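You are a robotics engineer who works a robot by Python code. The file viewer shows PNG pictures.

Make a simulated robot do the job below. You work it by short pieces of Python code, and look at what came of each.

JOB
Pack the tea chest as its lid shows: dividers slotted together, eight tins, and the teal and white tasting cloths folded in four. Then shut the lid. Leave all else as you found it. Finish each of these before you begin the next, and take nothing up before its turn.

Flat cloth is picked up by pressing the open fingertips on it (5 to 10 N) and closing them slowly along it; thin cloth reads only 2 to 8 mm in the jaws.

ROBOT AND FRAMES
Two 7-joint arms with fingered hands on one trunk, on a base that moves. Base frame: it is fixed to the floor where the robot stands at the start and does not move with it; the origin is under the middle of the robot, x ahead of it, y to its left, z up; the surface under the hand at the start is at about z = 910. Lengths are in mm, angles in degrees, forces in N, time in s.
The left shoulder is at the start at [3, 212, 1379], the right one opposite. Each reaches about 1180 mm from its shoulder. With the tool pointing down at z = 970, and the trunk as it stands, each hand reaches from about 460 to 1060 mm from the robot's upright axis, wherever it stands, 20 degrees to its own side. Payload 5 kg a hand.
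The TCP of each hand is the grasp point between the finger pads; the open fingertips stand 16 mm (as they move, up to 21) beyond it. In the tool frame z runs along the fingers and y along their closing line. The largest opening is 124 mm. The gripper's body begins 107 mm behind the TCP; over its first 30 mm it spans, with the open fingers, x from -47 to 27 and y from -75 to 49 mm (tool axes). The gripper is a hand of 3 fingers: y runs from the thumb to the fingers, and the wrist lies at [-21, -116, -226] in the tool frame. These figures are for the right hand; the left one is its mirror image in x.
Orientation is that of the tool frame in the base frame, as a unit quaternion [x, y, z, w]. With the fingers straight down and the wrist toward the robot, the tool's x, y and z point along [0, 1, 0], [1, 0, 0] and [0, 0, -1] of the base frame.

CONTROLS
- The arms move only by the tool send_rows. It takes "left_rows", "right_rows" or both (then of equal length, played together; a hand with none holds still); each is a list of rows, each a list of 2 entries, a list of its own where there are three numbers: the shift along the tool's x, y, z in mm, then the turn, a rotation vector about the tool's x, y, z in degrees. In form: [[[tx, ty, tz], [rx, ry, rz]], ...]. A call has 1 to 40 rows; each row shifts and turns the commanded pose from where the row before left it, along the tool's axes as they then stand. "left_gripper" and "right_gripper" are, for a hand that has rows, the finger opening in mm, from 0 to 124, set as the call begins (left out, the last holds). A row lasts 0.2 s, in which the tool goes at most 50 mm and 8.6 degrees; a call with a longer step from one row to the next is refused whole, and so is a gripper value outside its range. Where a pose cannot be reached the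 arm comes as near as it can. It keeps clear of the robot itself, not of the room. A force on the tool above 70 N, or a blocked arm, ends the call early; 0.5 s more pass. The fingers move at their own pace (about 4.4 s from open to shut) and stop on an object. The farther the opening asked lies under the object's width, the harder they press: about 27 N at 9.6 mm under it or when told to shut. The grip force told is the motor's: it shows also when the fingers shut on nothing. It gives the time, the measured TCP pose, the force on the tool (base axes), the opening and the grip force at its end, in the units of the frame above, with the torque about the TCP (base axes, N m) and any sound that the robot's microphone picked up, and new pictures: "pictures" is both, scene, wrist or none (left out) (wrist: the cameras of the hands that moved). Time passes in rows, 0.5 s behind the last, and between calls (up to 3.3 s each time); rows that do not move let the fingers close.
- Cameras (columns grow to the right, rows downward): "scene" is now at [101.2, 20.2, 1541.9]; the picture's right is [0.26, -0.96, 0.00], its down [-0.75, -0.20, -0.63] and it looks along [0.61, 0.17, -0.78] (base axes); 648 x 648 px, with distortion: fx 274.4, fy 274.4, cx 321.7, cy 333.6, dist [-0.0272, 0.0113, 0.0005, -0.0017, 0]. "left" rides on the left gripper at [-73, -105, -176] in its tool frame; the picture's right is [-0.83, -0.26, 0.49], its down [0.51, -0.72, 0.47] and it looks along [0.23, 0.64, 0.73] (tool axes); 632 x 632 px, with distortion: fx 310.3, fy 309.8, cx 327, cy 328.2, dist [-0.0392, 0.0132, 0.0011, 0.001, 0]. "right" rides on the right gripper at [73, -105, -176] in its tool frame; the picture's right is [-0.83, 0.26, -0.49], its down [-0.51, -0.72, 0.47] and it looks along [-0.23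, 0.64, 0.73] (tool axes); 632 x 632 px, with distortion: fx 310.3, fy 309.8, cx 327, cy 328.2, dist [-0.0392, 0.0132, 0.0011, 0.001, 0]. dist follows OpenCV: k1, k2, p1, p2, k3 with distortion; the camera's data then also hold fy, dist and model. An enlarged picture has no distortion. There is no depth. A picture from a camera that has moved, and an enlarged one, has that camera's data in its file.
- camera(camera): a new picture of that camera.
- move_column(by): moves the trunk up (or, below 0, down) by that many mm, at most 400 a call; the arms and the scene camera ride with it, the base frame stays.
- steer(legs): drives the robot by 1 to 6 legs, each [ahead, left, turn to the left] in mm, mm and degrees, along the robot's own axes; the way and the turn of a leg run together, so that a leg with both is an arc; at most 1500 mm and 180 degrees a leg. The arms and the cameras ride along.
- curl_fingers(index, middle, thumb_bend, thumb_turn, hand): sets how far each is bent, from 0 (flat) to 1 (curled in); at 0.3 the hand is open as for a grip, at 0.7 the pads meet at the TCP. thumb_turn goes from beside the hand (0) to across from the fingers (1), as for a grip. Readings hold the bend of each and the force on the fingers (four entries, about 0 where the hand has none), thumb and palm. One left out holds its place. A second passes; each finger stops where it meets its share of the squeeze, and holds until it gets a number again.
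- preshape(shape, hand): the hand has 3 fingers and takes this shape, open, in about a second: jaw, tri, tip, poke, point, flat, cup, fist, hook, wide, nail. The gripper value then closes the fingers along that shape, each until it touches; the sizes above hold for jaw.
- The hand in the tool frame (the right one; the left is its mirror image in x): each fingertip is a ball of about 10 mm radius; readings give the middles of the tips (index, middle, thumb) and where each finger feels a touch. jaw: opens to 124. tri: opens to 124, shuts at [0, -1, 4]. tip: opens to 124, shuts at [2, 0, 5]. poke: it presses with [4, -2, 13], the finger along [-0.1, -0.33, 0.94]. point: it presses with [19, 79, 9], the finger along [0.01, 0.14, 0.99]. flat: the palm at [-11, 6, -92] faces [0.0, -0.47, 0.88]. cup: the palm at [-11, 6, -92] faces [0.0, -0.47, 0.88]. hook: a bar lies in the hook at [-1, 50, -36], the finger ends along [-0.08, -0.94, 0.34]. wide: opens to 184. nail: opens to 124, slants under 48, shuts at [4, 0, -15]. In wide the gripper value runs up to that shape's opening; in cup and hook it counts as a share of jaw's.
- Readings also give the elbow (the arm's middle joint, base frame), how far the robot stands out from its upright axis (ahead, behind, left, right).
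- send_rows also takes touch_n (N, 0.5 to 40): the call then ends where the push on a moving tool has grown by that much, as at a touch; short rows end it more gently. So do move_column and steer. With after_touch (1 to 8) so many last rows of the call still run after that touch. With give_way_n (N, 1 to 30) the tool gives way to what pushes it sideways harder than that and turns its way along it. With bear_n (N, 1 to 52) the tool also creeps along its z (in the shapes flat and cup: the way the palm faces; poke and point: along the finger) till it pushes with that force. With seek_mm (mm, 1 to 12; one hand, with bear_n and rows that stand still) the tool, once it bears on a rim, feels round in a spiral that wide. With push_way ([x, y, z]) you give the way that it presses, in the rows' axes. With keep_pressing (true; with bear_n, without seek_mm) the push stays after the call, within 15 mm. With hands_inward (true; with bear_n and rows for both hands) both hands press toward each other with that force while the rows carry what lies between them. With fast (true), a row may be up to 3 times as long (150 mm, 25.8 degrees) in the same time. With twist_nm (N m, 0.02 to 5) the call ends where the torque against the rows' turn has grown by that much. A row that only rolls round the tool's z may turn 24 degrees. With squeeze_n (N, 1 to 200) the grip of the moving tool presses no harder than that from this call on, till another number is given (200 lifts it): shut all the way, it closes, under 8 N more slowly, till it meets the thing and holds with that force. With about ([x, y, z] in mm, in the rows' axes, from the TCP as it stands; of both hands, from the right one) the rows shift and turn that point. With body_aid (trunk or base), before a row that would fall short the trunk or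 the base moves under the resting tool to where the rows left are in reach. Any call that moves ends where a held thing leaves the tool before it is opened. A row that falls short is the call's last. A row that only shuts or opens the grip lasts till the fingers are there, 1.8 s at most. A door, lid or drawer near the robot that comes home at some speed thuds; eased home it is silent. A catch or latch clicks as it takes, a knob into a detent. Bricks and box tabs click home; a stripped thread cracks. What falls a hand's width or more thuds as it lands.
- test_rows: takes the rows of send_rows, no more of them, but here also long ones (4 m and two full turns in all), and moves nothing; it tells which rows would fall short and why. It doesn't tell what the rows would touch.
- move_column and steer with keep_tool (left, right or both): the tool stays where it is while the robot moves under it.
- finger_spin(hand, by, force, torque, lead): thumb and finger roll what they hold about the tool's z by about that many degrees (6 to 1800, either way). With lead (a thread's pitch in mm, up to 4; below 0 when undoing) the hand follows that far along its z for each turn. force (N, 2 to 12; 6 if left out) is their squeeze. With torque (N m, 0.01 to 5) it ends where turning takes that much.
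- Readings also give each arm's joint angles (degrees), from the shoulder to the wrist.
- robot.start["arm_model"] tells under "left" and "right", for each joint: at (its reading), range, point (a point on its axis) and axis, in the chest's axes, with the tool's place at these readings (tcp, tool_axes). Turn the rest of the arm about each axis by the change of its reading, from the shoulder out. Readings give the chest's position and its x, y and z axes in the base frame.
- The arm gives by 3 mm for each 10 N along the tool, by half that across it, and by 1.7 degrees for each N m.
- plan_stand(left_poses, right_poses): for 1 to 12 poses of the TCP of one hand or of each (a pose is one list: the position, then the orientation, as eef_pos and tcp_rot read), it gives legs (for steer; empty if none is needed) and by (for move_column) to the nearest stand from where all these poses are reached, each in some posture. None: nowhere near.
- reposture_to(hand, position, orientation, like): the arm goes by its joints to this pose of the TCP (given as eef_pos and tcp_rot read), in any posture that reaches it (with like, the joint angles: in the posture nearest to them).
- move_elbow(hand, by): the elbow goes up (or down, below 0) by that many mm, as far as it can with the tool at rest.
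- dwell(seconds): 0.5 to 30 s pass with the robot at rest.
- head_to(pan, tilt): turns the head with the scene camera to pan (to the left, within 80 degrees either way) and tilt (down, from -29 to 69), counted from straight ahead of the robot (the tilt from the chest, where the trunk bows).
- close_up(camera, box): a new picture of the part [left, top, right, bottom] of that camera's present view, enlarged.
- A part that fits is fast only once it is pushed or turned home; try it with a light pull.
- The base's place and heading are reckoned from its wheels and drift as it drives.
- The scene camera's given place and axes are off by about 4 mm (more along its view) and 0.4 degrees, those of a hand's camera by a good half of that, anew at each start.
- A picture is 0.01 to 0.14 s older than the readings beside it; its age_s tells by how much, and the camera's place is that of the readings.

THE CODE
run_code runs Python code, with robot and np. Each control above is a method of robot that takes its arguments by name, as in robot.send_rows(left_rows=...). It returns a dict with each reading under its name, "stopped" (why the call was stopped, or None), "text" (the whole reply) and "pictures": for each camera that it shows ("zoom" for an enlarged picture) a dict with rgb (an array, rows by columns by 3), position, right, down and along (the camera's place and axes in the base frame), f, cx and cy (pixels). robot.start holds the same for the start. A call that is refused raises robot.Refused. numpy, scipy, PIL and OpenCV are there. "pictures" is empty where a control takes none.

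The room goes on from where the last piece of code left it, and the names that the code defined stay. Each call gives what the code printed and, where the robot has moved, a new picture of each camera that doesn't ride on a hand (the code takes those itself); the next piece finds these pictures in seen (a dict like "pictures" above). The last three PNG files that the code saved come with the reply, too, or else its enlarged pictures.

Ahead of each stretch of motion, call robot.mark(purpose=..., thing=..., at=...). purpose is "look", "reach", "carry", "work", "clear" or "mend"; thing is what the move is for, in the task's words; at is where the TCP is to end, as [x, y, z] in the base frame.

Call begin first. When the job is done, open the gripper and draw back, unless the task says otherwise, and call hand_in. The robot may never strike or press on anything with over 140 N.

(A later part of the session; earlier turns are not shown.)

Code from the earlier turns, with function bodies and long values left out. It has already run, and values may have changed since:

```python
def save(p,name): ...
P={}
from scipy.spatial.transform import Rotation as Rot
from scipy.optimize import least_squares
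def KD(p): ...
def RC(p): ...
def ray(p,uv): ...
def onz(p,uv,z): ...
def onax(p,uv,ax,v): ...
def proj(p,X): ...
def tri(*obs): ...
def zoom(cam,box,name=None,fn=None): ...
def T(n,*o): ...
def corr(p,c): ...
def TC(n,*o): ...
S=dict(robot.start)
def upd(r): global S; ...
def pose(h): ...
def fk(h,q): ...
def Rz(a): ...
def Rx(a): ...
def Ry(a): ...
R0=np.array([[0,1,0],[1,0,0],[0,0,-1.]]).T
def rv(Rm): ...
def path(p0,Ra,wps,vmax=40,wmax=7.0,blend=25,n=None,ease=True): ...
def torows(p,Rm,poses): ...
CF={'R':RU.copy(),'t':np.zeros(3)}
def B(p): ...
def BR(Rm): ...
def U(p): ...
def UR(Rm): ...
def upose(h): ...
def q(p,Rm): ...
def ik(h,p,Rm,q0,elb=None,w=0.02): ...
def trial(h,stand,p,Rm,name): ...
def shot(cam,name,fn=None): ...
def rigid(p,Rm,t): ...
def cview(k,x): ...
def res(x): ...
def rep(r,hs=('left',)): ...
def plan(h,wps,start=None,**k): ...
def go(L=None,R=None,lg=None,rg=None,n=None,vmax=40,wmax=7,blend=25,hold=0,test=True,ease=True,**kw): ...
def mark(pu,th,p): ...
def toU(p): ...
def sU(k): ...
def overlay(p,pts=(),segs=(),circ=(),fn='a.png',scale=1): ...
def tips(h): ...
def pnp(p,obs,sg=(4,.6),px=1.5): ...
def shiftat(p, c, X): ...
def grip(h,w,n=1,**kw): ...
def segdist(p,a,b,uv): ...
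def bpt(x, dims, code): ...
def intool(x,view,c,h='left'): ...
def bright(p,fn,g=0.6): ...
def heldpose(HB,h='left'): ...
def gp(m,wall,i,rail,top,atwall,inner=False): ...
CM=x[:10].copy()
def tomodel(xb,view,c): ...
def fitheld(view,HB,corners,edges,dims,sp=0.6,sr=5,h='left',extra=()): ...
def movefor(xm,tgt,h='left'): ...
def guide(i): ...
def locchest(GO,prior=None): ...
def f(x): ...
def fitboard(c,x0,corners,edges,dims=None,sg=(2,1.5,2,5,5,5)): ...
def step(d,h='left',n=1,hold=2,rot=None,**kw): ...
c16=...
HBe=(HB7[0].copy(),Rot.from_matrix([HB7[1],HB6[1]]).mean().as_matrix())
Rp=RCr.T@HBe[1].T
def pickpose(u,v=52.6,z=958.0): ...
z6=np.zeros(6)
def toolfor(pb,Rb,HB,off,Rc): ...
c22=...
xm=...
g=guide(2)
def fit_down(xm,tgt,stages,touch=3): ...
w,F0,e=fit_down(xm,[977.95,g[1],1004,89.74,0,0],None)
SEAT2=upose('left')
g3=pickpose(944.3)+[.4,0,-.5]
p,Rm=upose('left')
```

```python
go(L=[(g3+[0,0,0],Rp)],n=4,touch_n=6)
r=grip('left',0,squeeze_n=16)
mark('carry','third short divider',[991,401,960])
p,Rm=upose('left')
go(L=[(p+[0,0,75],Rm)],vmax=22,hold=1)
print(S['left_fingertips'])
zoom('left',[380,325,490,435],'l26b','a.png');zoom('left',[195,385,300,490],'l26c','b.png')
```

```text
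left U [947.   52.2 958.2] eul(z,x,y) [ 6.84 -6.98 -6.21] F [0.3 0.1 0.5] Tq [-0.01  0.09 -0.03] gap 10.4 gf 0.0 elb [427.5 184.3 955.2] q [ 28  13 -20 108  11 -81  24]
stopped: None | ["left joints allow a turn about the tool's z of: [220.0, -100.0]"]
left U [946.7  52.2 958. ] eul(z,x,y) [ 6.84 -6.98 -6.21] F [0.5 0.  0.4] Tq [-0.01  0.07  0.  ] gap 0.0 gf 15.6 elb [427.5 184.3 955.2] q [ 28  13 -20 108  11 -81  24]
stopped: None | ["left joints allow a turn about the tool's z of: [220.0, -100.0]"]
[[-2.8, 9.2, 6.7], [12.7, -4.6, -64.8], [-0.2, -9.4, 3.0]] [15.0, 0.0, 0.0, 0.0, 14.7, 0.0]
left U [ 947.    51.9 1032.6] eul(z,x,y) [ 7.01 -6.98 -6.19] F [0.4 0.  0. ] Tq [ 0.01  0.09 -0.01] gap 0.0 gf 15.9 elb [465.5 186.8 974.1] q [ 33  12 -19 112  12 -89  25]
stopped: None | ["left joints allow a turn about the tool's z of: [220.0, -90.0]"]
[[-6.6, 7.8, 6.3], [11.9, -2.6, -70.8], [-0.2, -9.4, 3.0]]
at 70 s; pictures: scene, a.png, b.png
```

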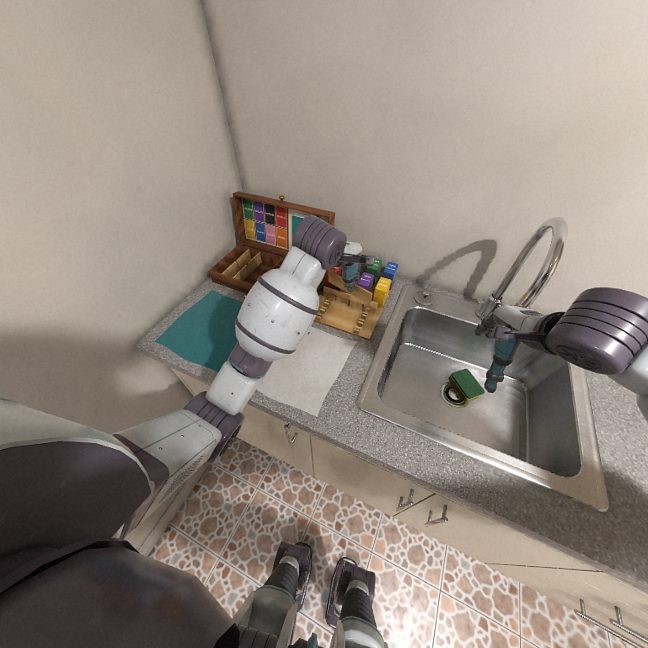

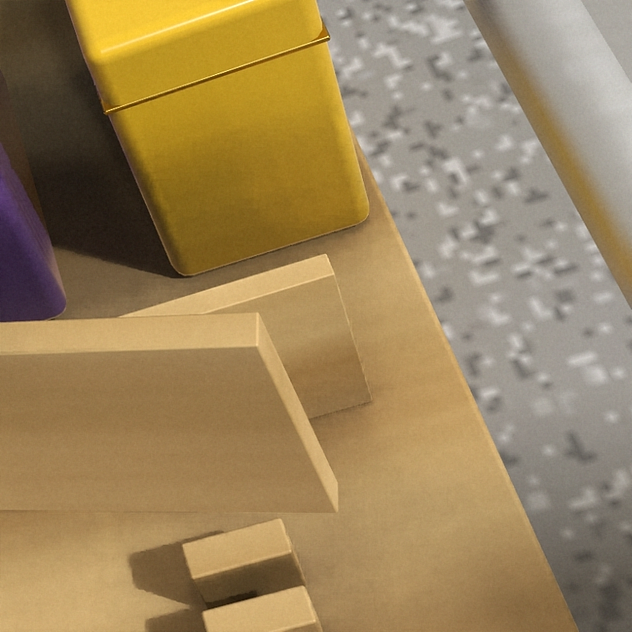

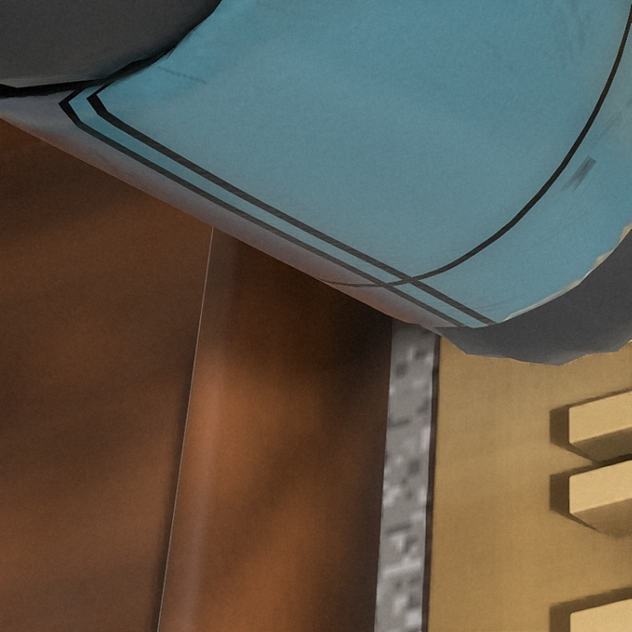

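```python
r=grip('left',0,n=3,squeeze_n=8)
zoom('left',[380,335,490,445],'l27b','a.png');zoom('scene',[315,258,385,328],'s27z','b.png');zoom('right',[0,50,130,180],'r27z','c.png');zoom('left',[195,385,300,490],'l27c')
```

```text
left U [ 946.9   51.8 1032.3] eul(z,x,y) [ 7.01 -6.89 -6.13] F [0.3 0.  0. ] Tq [ 0.    0.06 -0.02] gap 0.0 gf 8.9 elb [465.5 186.8 974.1] q [ 33  12 -19 112  12 -89  25]
stopped: None | ["left joints allow a turn about the tool's z of: [220.0, -90.0]"]
[[-3.7, 5.7, 5.7], [11.9, -2.6, -70.8], [-0.3, -12.4, 3.5]] [12.2, 0.1, 0.0, 0.0, 12.2, 0.1]
at 71 s; pictures: scene, a.png, b.png, c.png
```

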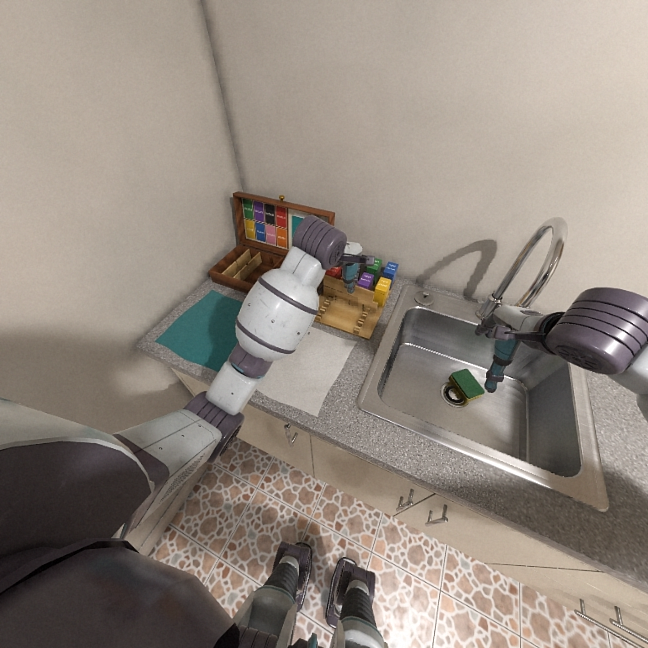

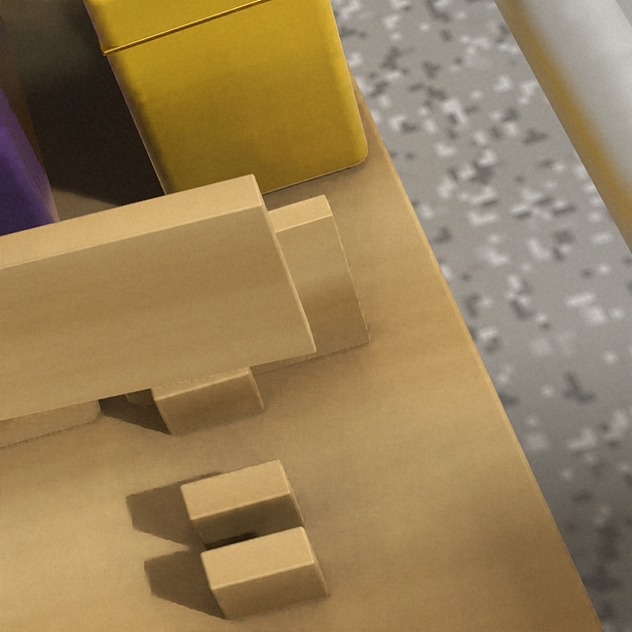

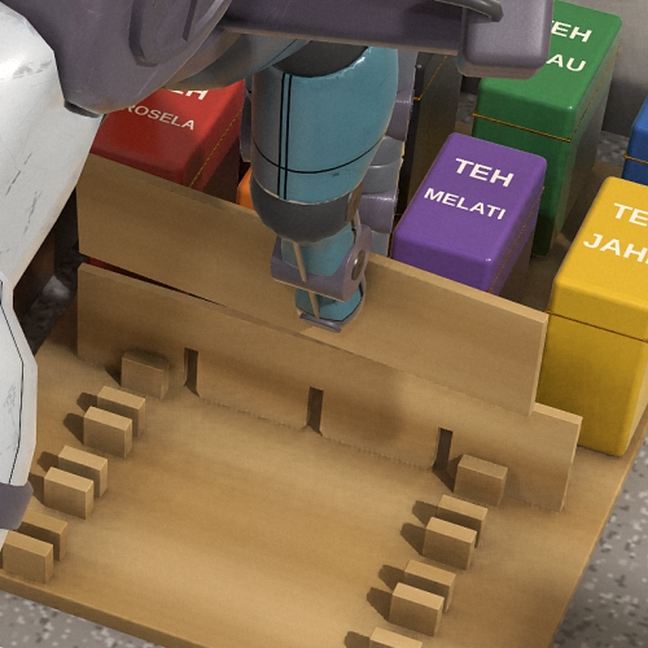

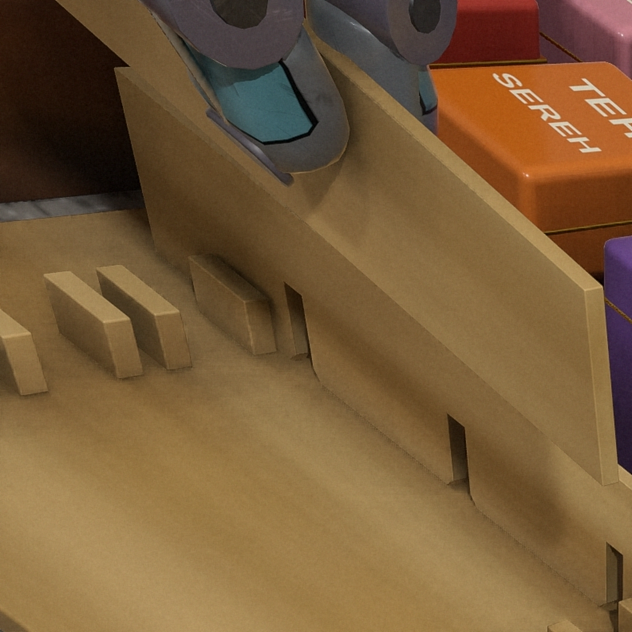

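```python
save(P['l27c'],'a.png')
```

```text
at 71 s; pictures: a.png
```

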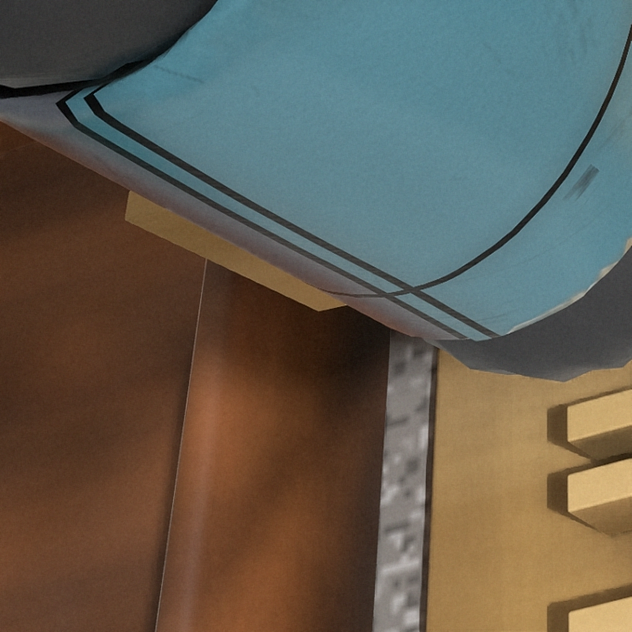

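```python
xt,HBd=fitboard(z6,heldpose(HBe),[('l27b','TRF',(263,205)),('l27b','TRB',(255,174)),('l27b','BRF',(316,351)),('l27c','TLF',(124,219)),('l27c','BLF',(320,311))],[('l27b','TRF','TLF',(0,268)),('l27b','TRB','TLB',(0,235)),('l27b','BRF','BLF',(0,420))],sg=(3,3,4,5,5,5))
print(HBd[0],np.array2string(HBd[1],precision=3))
OFFC=shiftat(toU(P['l22b']),c22,np.array([978,448,980]));RCc=Rot.from_rotvec(np.radians(c22[3:])).as_matrix();print(OFFC)
g=guide(3)
w1=toolfor([950,270,1042],Rz(55),HBd,OFFC,RCc);w2=toolfor([972,385,1028],Rz(89.74),HBd,OFFC,RCc);w3=toolfor([977.4,g[1],1007],Rz(89.74),HBd,OFFC,RCc)
print(w3[0],Rot.from_matrix(w3[1]@R0.T).as_euler('ZXY',degrees=True),'cam',w3[0]+w3[1]@[-73,-105,-176])
go(L=[w1,w2,w3],hold=1)
print(S['left_fingertips'])
bright(zoom('left',[380,335,490,445],'l28b'),'a.png');bright(zoom('left',[195,385,300,490],'l28c'),'b.png');bright(zoom('left',[195,280,510,595],'l28d'),'c.png')
```

```text
board [ 945.11   62.14 1038.58   -4.96    0.84   -4.94] sd [0.21 0.08 0.32 0.12 0.17 0.17] [-1.   0.7 -0.  -0.9  0.1 -1.  -0.  -0.8 -0.6 -0.2  0.6  0.2  0.7  0.2 -1.  -0.4 -0.2  1.3 -0.1]
R bottom [941.9 -15.6 996.1]
L bottom [955.5 140.5 998.4]
[ 9.7  0.2 -7.5] [[-0.217  0.969 -0.116]
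 [ 0.975  0.22   0.019]
 [ 0.044 -0.109 -0.993]]
[-2.7 -0.3 -6.8]
[ 990.4  404.3 1007.5] [102.   -6.7  -1.7] cam [1064.5  307.4 1187.6]
left U [ 991.8  403.9 1008.3] eul(z,x,y) [101.87  -6.64  -1.77] F [ 0.2 -0.   0.3] Tq [-0.06  0.03  0.01] gap 0.0 gf 7.5 elb [ 565.1  212.4 1059.9] q [  50   12   -6   75  -27 -108   80]
stopped: None | ["left joints allow a turn about the tool's z of: [230.0, -100.0]"]
[[-4.5, 6.4, 5.8], [11.9, -2.6, -70.8], [-0.2, -11.9, 3.9]]
at 75 s; pictures: scene, a.png, b.png, c.png
```

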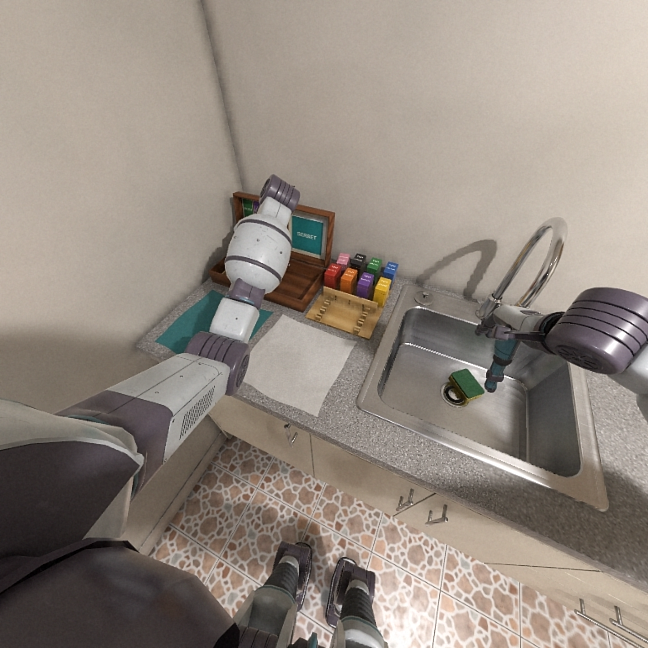

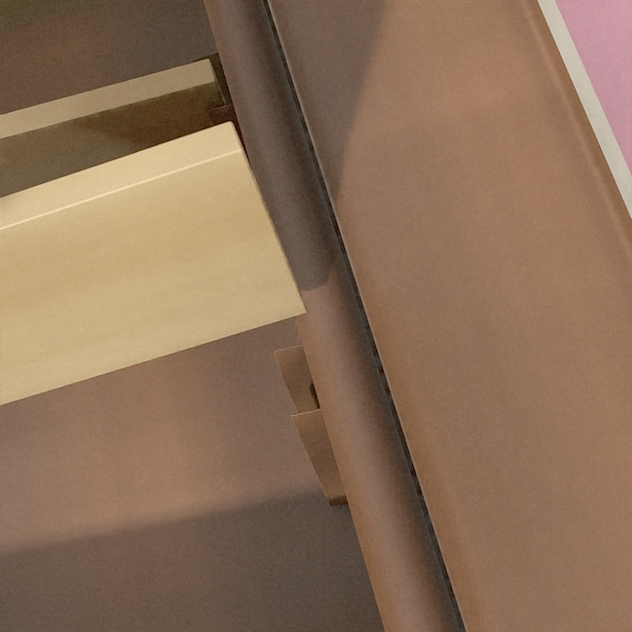

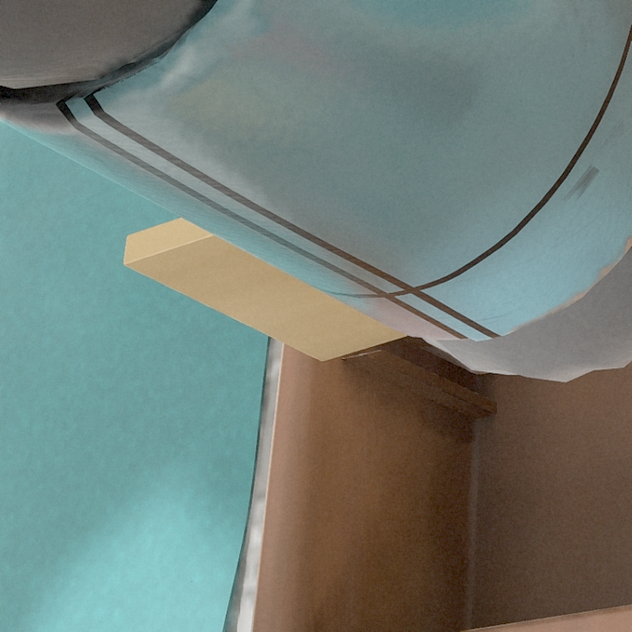

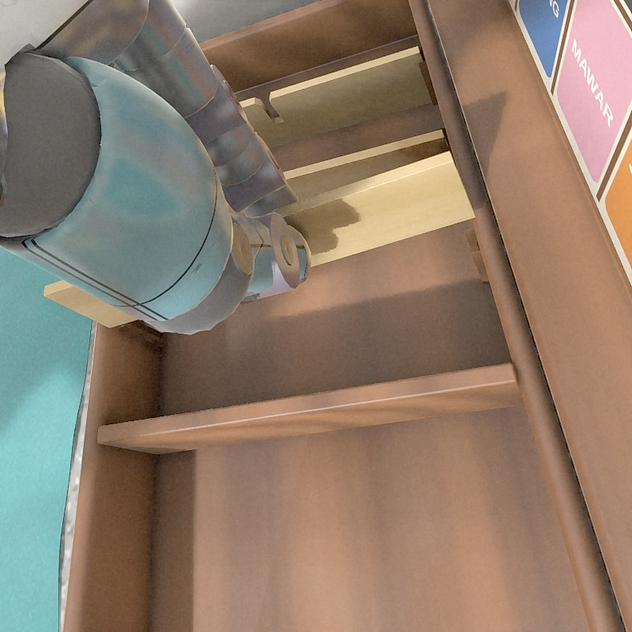

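```python
v22=corr(toU(P['l22d']),c22)
pts=[onax(v22,(80,592),0,898.6),onax(v22,(79,613),0,898.6)];print(pts)
PBk=onz(v22,(569,526),np.mean([p[2] for p in pts]));print(PBk)
def locchest(GO,prior):
    def f(c):
        r=list((c-prior)/[2,2,2,.3,.3,.3])
        for k,a,uv in GO:r+=list((proj(corr(toU(P[k]),c),gp(CM,*a) if isinstance(a,tuple) else a)[0]-uv)/1.5)
        return np.array(r)
    s=least_squares(f,prior,loss='soft_l1');print('cam',np.array2string(s.x,precision=2),'res',np.round(s.fun[6:],1));return s.x
c28=locchest([('l28b',('b',3,'b',1,0),(290,417)),('l28b',('b',3,'b',0,0),(330,506)),('l28b',('b',3,'a',1,0),(273,352)),('l28b',('b',2,'b',1,0),(211,110)),('l28c',('f',3,'b',0,0),(495,416)),('l28c',('f',3,'b',1,1),(341,359)),
('l28d',pts[0],(98,428)),('l28d',pts[1],(98,444)),('l28d',PBk,(510,363))],c22)
xm,HBd=fitboard(c28,np.array([978,402,1008,94,0,0]),[('l28b','TRF',(243,149)),('l28b','TRB',(233,121)),('l28b','BRF',(305,312)),('l28c','TLF',(123,264)),('l28c','TLB',(126,236)),('l28c','BLF',(322,361))],[('l28b','TRF','TLF',(0,231)),('l28b','TRB','TLB',(0,199)),('l28b','BRF','BLF',(0,405)),('l28c','BRF','BLF',(408,337))],sg=(3,3,4,5,5,5))
print(guide(3))
```

```text
[array([898.6, 357.5, 961.2]), array([898.6, 352.2, 960.6])]
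[1056.   356.9  960.9]
cam [-2.25  3.02 -5.38 -0.67 -0.05  0.37] res [ 0.9 -0.4  0.4  0.6  0.3 -0.3 -2.7  0.2 -1.  -0.1  0.5  0.6  0.2 -0.7 -0.2 -0.9 -0.8  0.1]
board [ 980.49  402.71 1007.67   94.1    -0.36    2.08] sd [0.08 0.16 0.29 0.1  0.18 0.15] [ 0.8  0.2 -0.1  0.  -0.1  0.4  0.1  0.3 -0.4  0.6  0.8  0.1  0.1  0.4  0.8  0.2 -0.8  0.8 -1.3  0.2 -0.2 -1.1]
R bottom [1059.   406.8  966.7]
L bottom [902.7 395.6 965.7]
[977.5 401.9 954.6]
at 75 s; pictures: none, as the robot has not moved
```

```python
g=guide(3)
w,F0,e=fit_down(xm,[977.8,g[1],1004.5,89.74,0,0],None)
print(S['left_fingertips'])
bright(zoom('left',[380,335,490,445],'l29b'),'a.png');bright(zoom('left',[195,385,300,490],'l29c'),'b.png');bright(zoom('left',[195,280,510,595],'l29d'),'c.png')
```

```text
left U [ 989.3  402.1 1004.2] eul(z,x,y) [97.45 -6.49 -3.78] F [-0.3 -0.   0.4] Tq [-0.03 -0.01 -0.03] gap 0.0 gf 7.8 elb [ 553.7  216.5 1050.1] q [  48   13   -7   77  -27 -106   78]
stopped: None | ["left joints allow a turn about the tool's z of: [260.0, -100.0]"]
err [-0.1  0.   0.9]
[[-4.5, 6.4, 5.8], [11.9, -2.6, -70.8], [-0.2, -11.9, 3.9]]
at 76 s; pictures: scene, a.png, b.png, c.png
```

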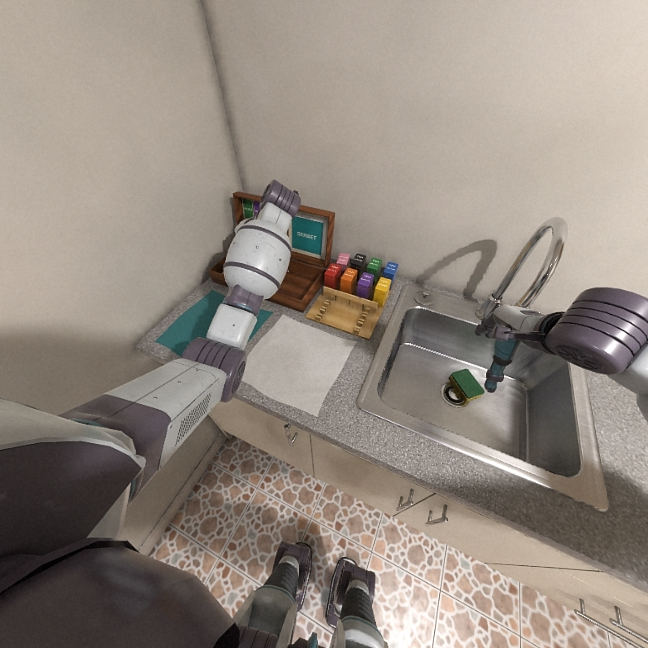

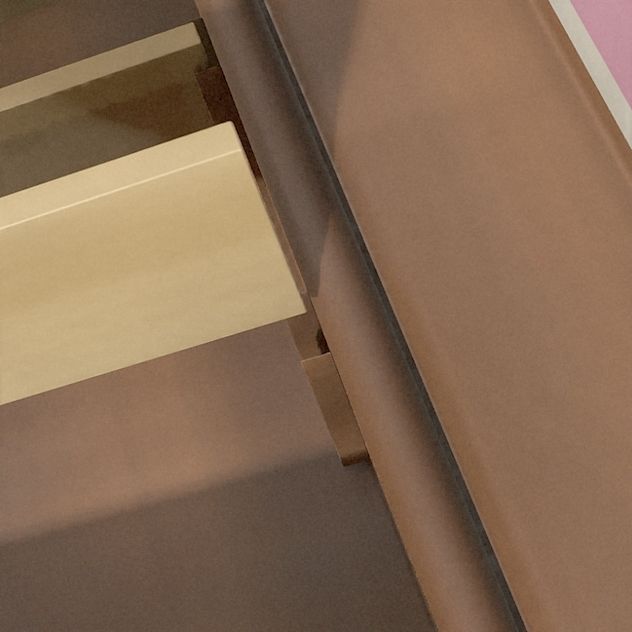

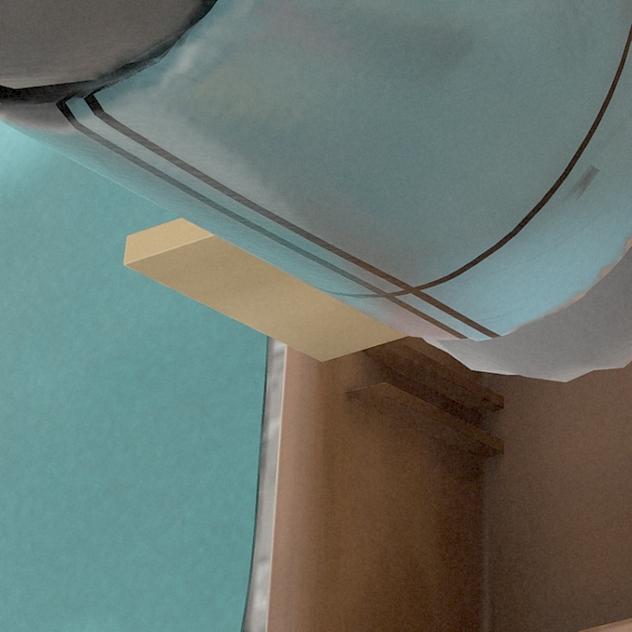

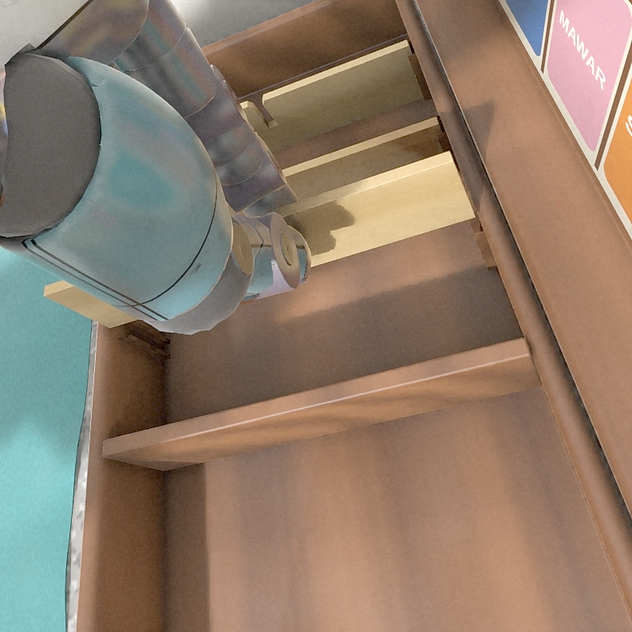

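```python
mark('work','third short divider',upose('left')[0]-[0,0,45])
r=step([.2,0,-14],n=5,hold=2,touch_n=3)
bright(zoom('left',[380,335,490,445],'l30b'),'a.png');bright(zoom('left',[195,385,300,490],'l30c'),'b.png')
```

```text
left U [989.6 402.1 991. ] eul(z,x,y) [97.45 -6.49 -3.78] F [-0.  -0.2  0.6] Tq [-0.06  0.05  0.01] gap 0.0 gf 7.7 elb [ 550.   214.  1046.1] q [  47   13   -7   76  -27 -105   78]
stopped: None | ["left joints allow a turn about the tool's z of: [250.0, -100.0]"]
at 78 s; pictures: scene, a.png, b.png
```

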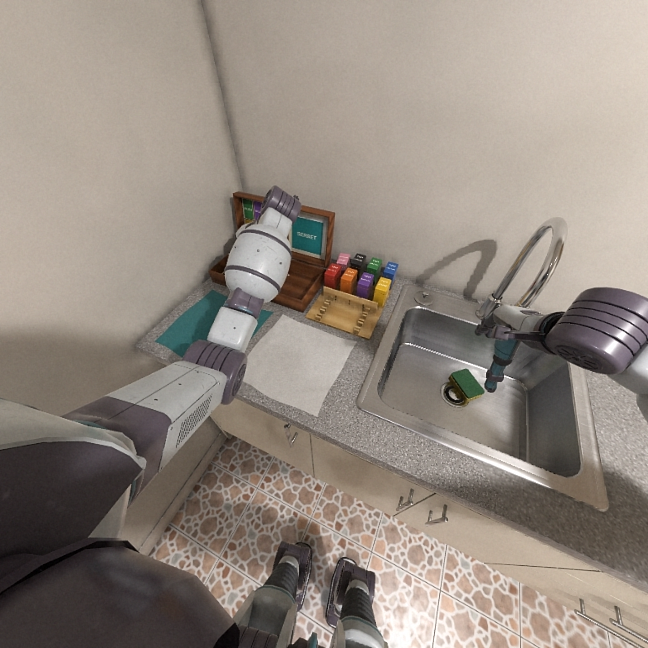

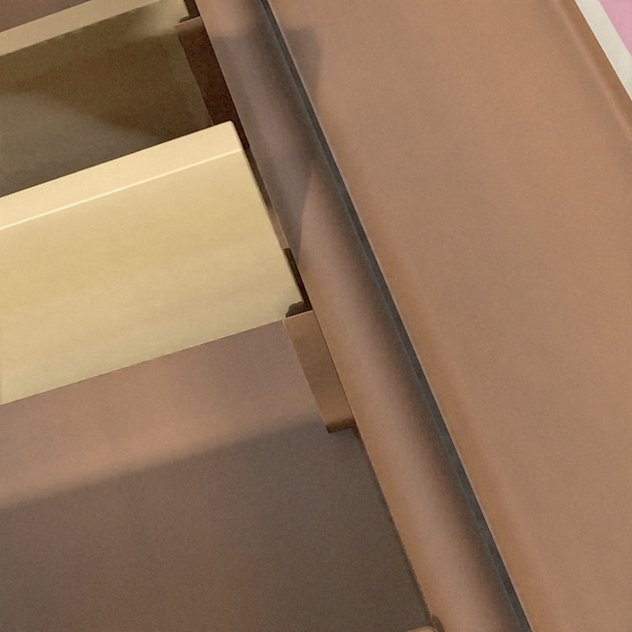

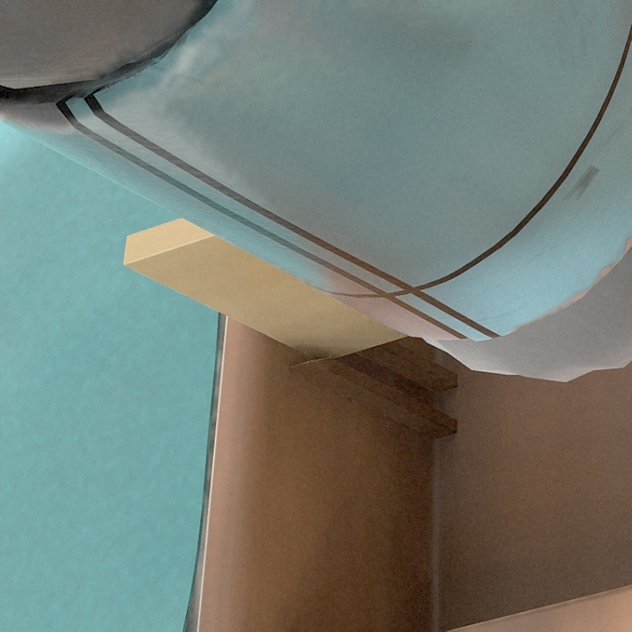

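```python
r=step([.2,.2,-36],n=10,hold=2,touch_n=5)
bright(zoom('left',[195,280,510,595],'l31d'),'c.png')
SEAT3=upose('left')
assert SEAT3[0][2]<961.5
mark('clear','third short divider',SEAT3[0]+[0,0,50])
r=grip('left',11)
def E(z,x,y):return Rot.from_euler('ZXY',[z,x,y],degrees=True).as_matrix()@R0
Rp0=Rp.copy();Rp=E(7,-6,-12)
g4=pickpose(975.6,v=50.5,z=958.3)+[-1.0,0,0];print(g4)
p,Rm=upose('left')
mark('reach','long divider',g4)
go(L=[(p+[0,0,55],Rm),([960,220,1040],Rz(45)@Rp),([g4[0]-4,g4[1]+10,1025],Rp),([g4[0]-1,g4[1],984],Rp)],blend=18,hold=1)
zoom('left',[200,260,480,540],'l32z','a.png');zoom('right',[0,20,170,190],'r32z','b.png');zoom('scene',[205,225,305,325],'s32z')
```

```text
left U [990.3 402.1 958.8] eul(z,x,y) [97.33 -6.46 -3.67] F [-0.  -0.2  1.3] Tq [-0.05  0.04 -0.01] gap 0.0 gf 8.5 elb [ 543.2  208.9 1037. ] q [  46   12   -6   74  -27 -102   80]
stopped: stopped in row 11 (left hand): the force on the tool changed by as much as was asked; the commanded pose now lies on the row's line, as far along as the tool got | ["left joints allow a turn about the tool's z of: [220.0, -90.0]", "stopped in row 11 (left hand): the force on the tool changed by as much as was asked; the commanded pose now lies on the row's line, as far along as the tool got"]
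left U [990.7 402.4 958.7] eul(z,x,y) [97.44 -6.62 -3.88] F [-0.1 -0.1  0.7] Tq [-0.06  0.02  0.  ] gap 13.0 gf 0.1 elb [ 543.2  209.  1037.8] q [  46   12   -6   74  -27 -102   80]
stopped: None | ["left joints allow a turn about the tool's z of: [220.0, -90.0]"]
[[-3.1, 15.4, 4.9], [12.6, -3.2, -60.5], [-0.4, -16.7, 4.5]] [0.0, 0.1, 0.1, 0.1, 0.0, 0.0]
[976.2  49.4 958.9]
left U [974.3  49.6 984.5] eul(z,x,y) [  6.99  -5.98 -12.03] F [ 0.2 -0.   0.6] Tq [0.01 0.12 0.01] gap 12.1 gf 0.1 elb [444.9 220.8 977.1] q [ 32  17 -26 108  10 -76  31]
stopped: None | ["left joints allow a turn about the tool's z of: [220.0, -100.0]"]
at 87 s; pictures: scene, c.png, a.png, b.png
```

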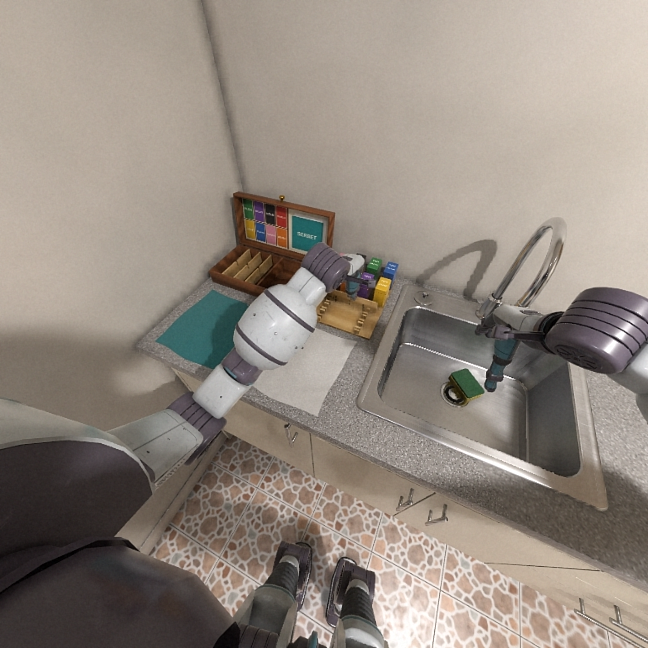

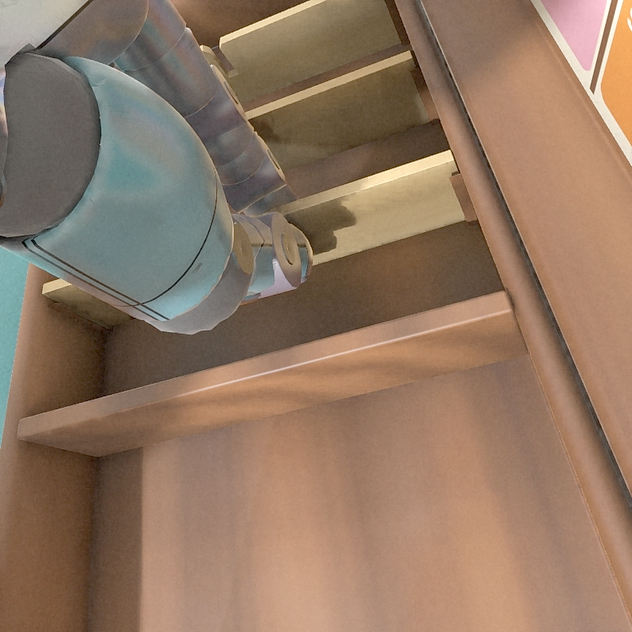

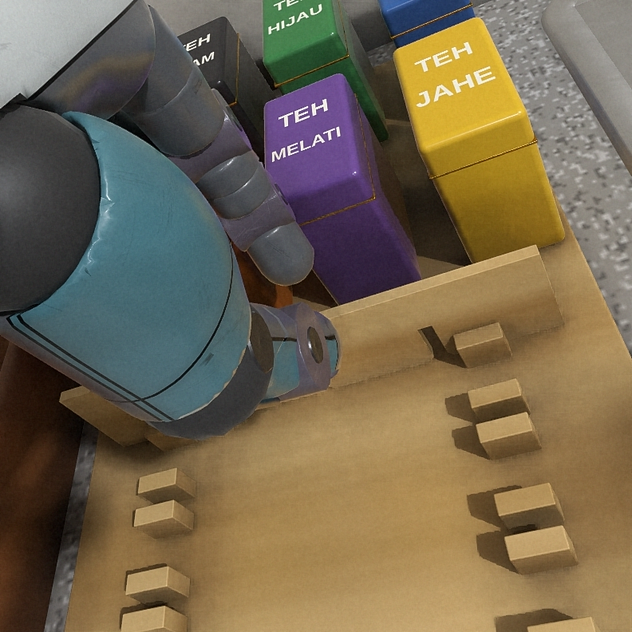

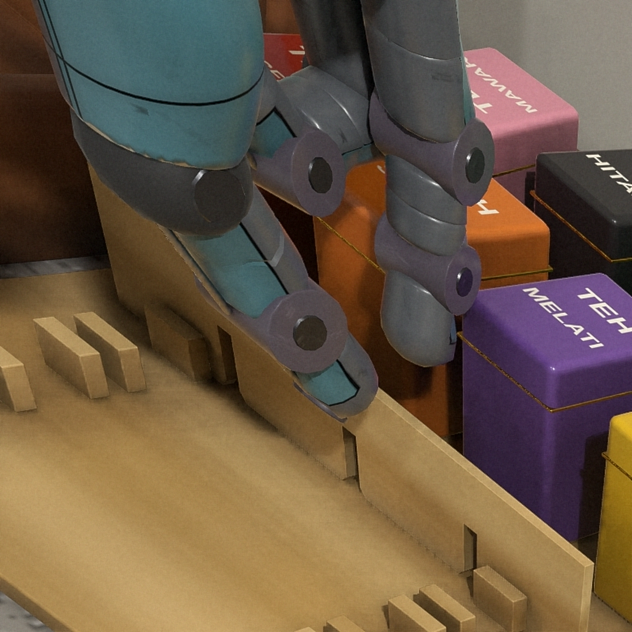

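```python
v=toU(P['l32z'])
for uv in[(537,256),(534,245),(332,320),(329,309),(59,402),(62,391)]:print(uv,onz(v,uv,965.0))
print(onz(v,(374,200),979.3),onz(v,(300,222),979.3))
print(tips('left'))
```

```text
(537, 256) [974.6 -24.5 965. ]
(534, 245) [978.8 -24.9 965. ]
(332, 320) [975.9  42.5 965. ]
(329, 309) [980.5  43.1 965. ]
(59, 402) [979.5 153.4 965. ]
(62, 391) [983.8 153.1 965. ]
[1006.2   17.4  979.3] [1008.8   44.9  979.3]
[array([990.6,  48.4, 983.2]), array([ 956.5,   65.8, 1037.6]), array([960.2,  47.5, 977.7])]
at 87 s; pictures: none, as the robot has not moved
```

```python
go(L=[([976.8,49.4,975],Rp),([976.8,49.4,959.0],Rp)],n=5,blend=3,touch_n=5)
assert upose('left')[0][2]<961.5
r=grip('left',0,squeeze_n=10)
mark('carry','long divider',[980,432,962])
p,Rm=upose('left')
go(L=[(p+[0,0,25],Rm),(p+[-12,0,75],Rm)],vmax=22,blend=8,hold=1)
print(S['left_fingertips'])
zoom('left',[370,325,500,455],'l33b','a.png');zoom('left',[180,385,300,505],'l33c','b.png');zoom('scene',[315,255,395,335],'s33z','c.png');zoom('right',[0,40,160,200],'r33z')
```

```text
left U [976.3  49.8 959.2] eul(z,x,y) [  6.97  -6.07 -12.1 ] F [0.  0.1 1.1] Tq [ 0.01  0.09 -0.02] gap 12.1 gf 0.0 elb [435.4 218.4 970.7] q [ 31  17 -26 106   9 -73  31]
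stopped: None | ["left joints allow a turn about the tool's z of: [220.0, -110.0]"]
left U [976.3  49.8 959. ] eul(z,x,y) [  6.99  -5.98 -12.03] F [-0.1  0.2  0.6] Tq [-0.01  0.11 -0.02] gap 2.4 gf 10.0 elb [435.4 218.4 970.7] q [ 31  17 -26 106   9 -73  31]
stopped: None | ["left joints allow a turn about the tool's z of: [220.0, -110.0]"]
[[-3.6, 10.0, 5.1], [11.9, -5.0, -65.3], [-0.1, -8.9, 2.6]] [7.4, 0.0, 0.0, 0.0, 7.6, 0.0]
left U [ 964.5   49.5 1033.8] eul(z,x,y) [  6.97  -6.07 -12.1 ] F [ 0.5 -0.1  0.3] Tq [0.   0.14 0.  ] gap 2.3 gf 10.4 elb [461.1 227.3 988. ] q [ 35  18 -25 112  11 -82  32]
stopped: None | ["left joints allow a turn about the tool's z of: [230.0, -90.0]"]
[[-3.6, 10.0, 5.1], [11.6, -2.5, -70.6], [-0.1, -8.9, 2.6]]
at 92 s; pictures: scene, a.png, b.png, c.png
```

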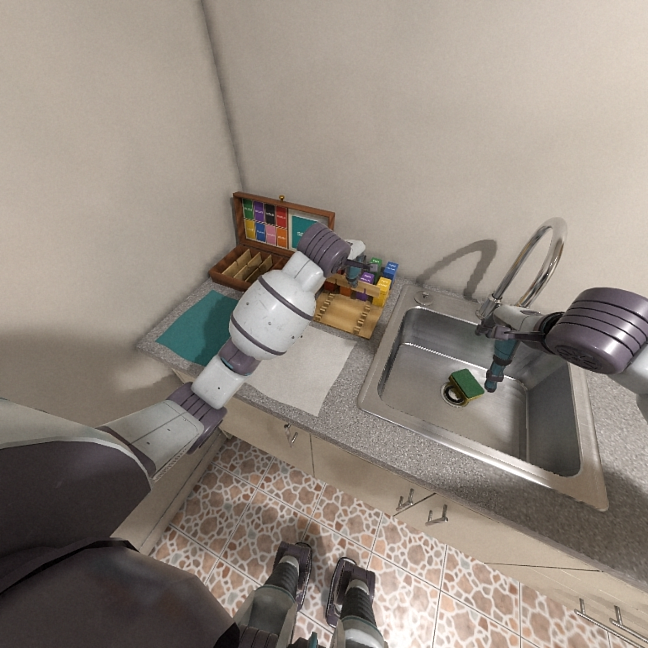

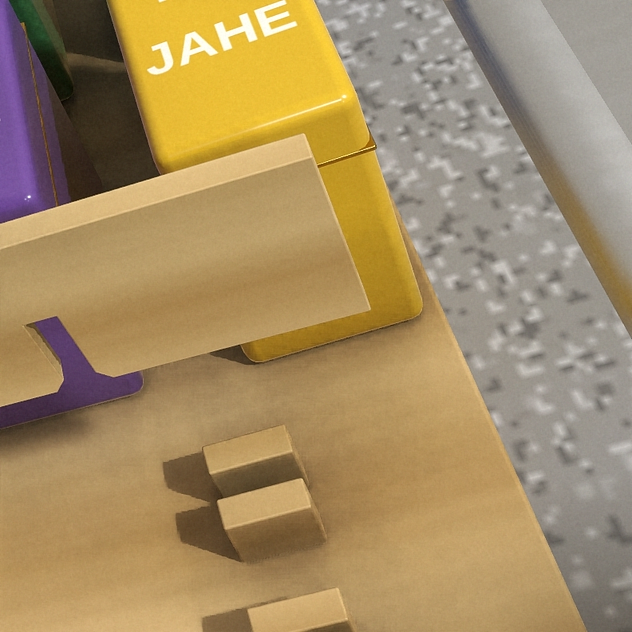

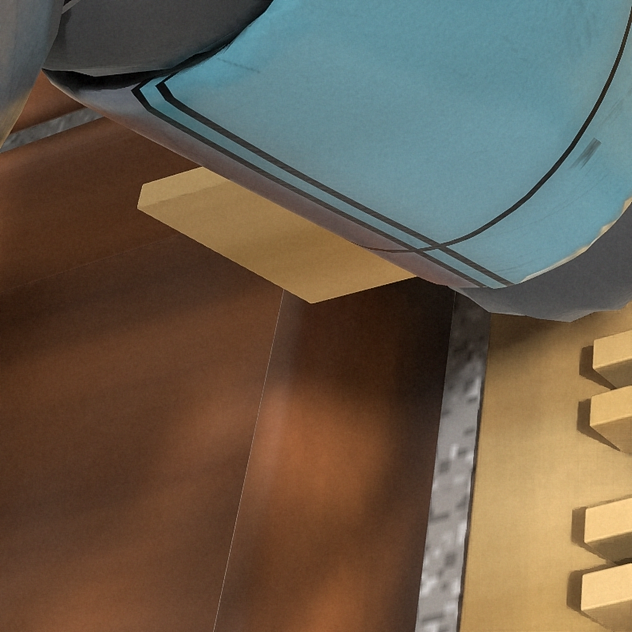

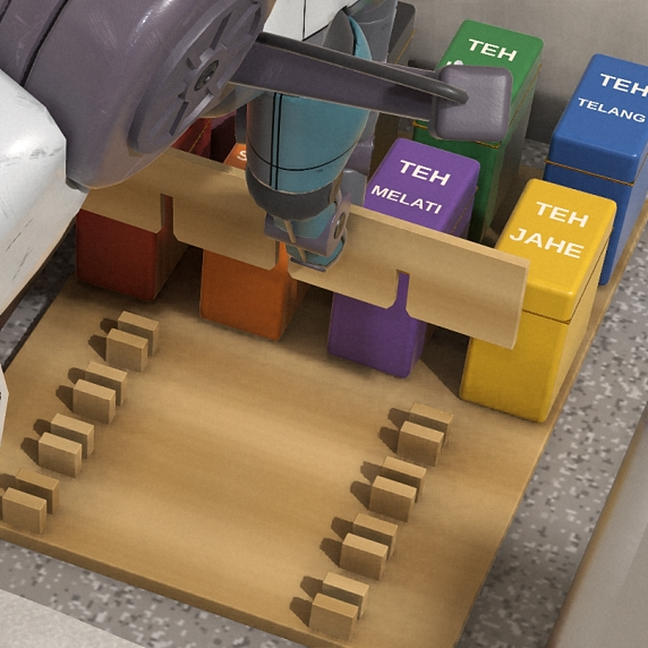

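```python
DL=np.array([177.8,41.5,3.7])
p,Rm=upose('left')
xt,HBl=fitboard(z6,np.array([966,64,1040,0,0,0.]),[('l33b','TRF',(313,157)),('l33b','TRB',(304,134)),('l33b','BRF',(370,309)),('l33c','TLF',(137,208)),('l33c','TLB',(142,185)),('l33c','BLF',(313,303))],[('l33b','TRF','TLF',(0,251)),('l33b','TRB','TLB',(0,224)),('l33b','BRF','BLF',(0,407)),('l33c','BRF','BLF',(418,276))],dims=DL,sg=(3,3,4,5,5,5))
print(HBl[0],np.array2string(HBl[1],precision=3))
# slot place along the board
def onboard(view,uv,x,dims):
    Rb=Rot.from_euler('ZXY',x[3:6],degrees=True).as_matrix();o,d=ray(view,uv);o=Rb.T@(o-x[:3]);d=Rb.T@d
    return o+d*(-dims[2]/2-o[0])/d[0]
for uv in[(25,325),(56,317),(96,371),(112,378),(58,392),(63,381)]:print(uv,onboard(toU(P['l33b']),uv,xt,DL))
OFFC=np.array([-2.7,1.5,-5.5]);RCc=Rot.from_rotvec(np.radians([-.55,-.1,.6])).as_matrix()
g=guide(2)
w1=toolfor([958,200,1046],Rz(0),HBl,OFFC,RCc);w2=toolfor([975,430,1032],Rz(-.26),HBl,OFFC,RCc);w3=toolfor([977.7,g[1],1009],Rz(-.26),HBl,OFFC,RCc)
print(w3[0],Rot.from_matrix(w3[1]@R0.T).as_euler('ZXY',degrees=True),'wrist',w3[0]+w3[1]@[21,-116,-226])
go(L=[w1,w2,w3],hold=1)
print(S['left_fingertips'])
bright(zoom('left',[350,325,480,455],'l34b'),'a.png');bright(zoom('left',[180,385,300,505],'l34c'),'b.png');bright(zoom('left',[170,240,510,580],'l34d'),'c.png')
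```

```text
board [ 966.38   62.88 1039.17   -3.1     0.47   -5.71] sd [0.27 0.1  0.33 0.15 0.19 0.19] [ 0.1 -0.4 -0.2 -0.6  0.1 -1.1 -0.5  0.2  0.3 -0.1  0.5  0.6  0.1  0.5  0.6  0.3 -0.7 -0.  -1.4  0.8 -0.5 -0.5]
R bottom [965.7 -25.8 997.1]
L bottom [975.3 151.8 998.6]
[12.4  4.8 -5.8] [[-0.184  0.978 -0.096]
 [ 0.975  0.195  0.11 ]
 [ 0.127 -0.073 -0.989]]
(25, 325) [ -1.8 -43.7 -20.3]
(56, 317) [ -1.8 -48.3 -20.4]
(96, 371) [ -1.8 -48.6 -38.4]
(112, 378) [ -1.8 -50.1 -41.8]
(58, 392) [ -1.8 -41.5 -41.7]
(63, 381) [ -1.8 -43.2 -38.8]
[ 978.5  433.5 1009.3] [ 9.8 -4.9 -6.4] wrist [ 833.6  448.1 1218.4]
left U [ 978.6  433.8 1008.9] eul(z,x,y) [ 9.9  -4.87 -6.24] F [-0.2  0.1  0.4] Tq [-0.01  0.04  0.  ] gap 0.9 gf 9.8 elb [ 425.1  372.3 1066.9] q [ 38  36  -6  85  40 -70   4]
stopped: None | ["left joints allow a turn about the tool's z of: [110.0, -180.0]"]
[[-3.1, 10.4, 5.1], [11.6, -2.5, -70.6], [0.0, -9.7, 3.4]]
at 94 s; pictures: scene, a.png, b.png, c.png
```

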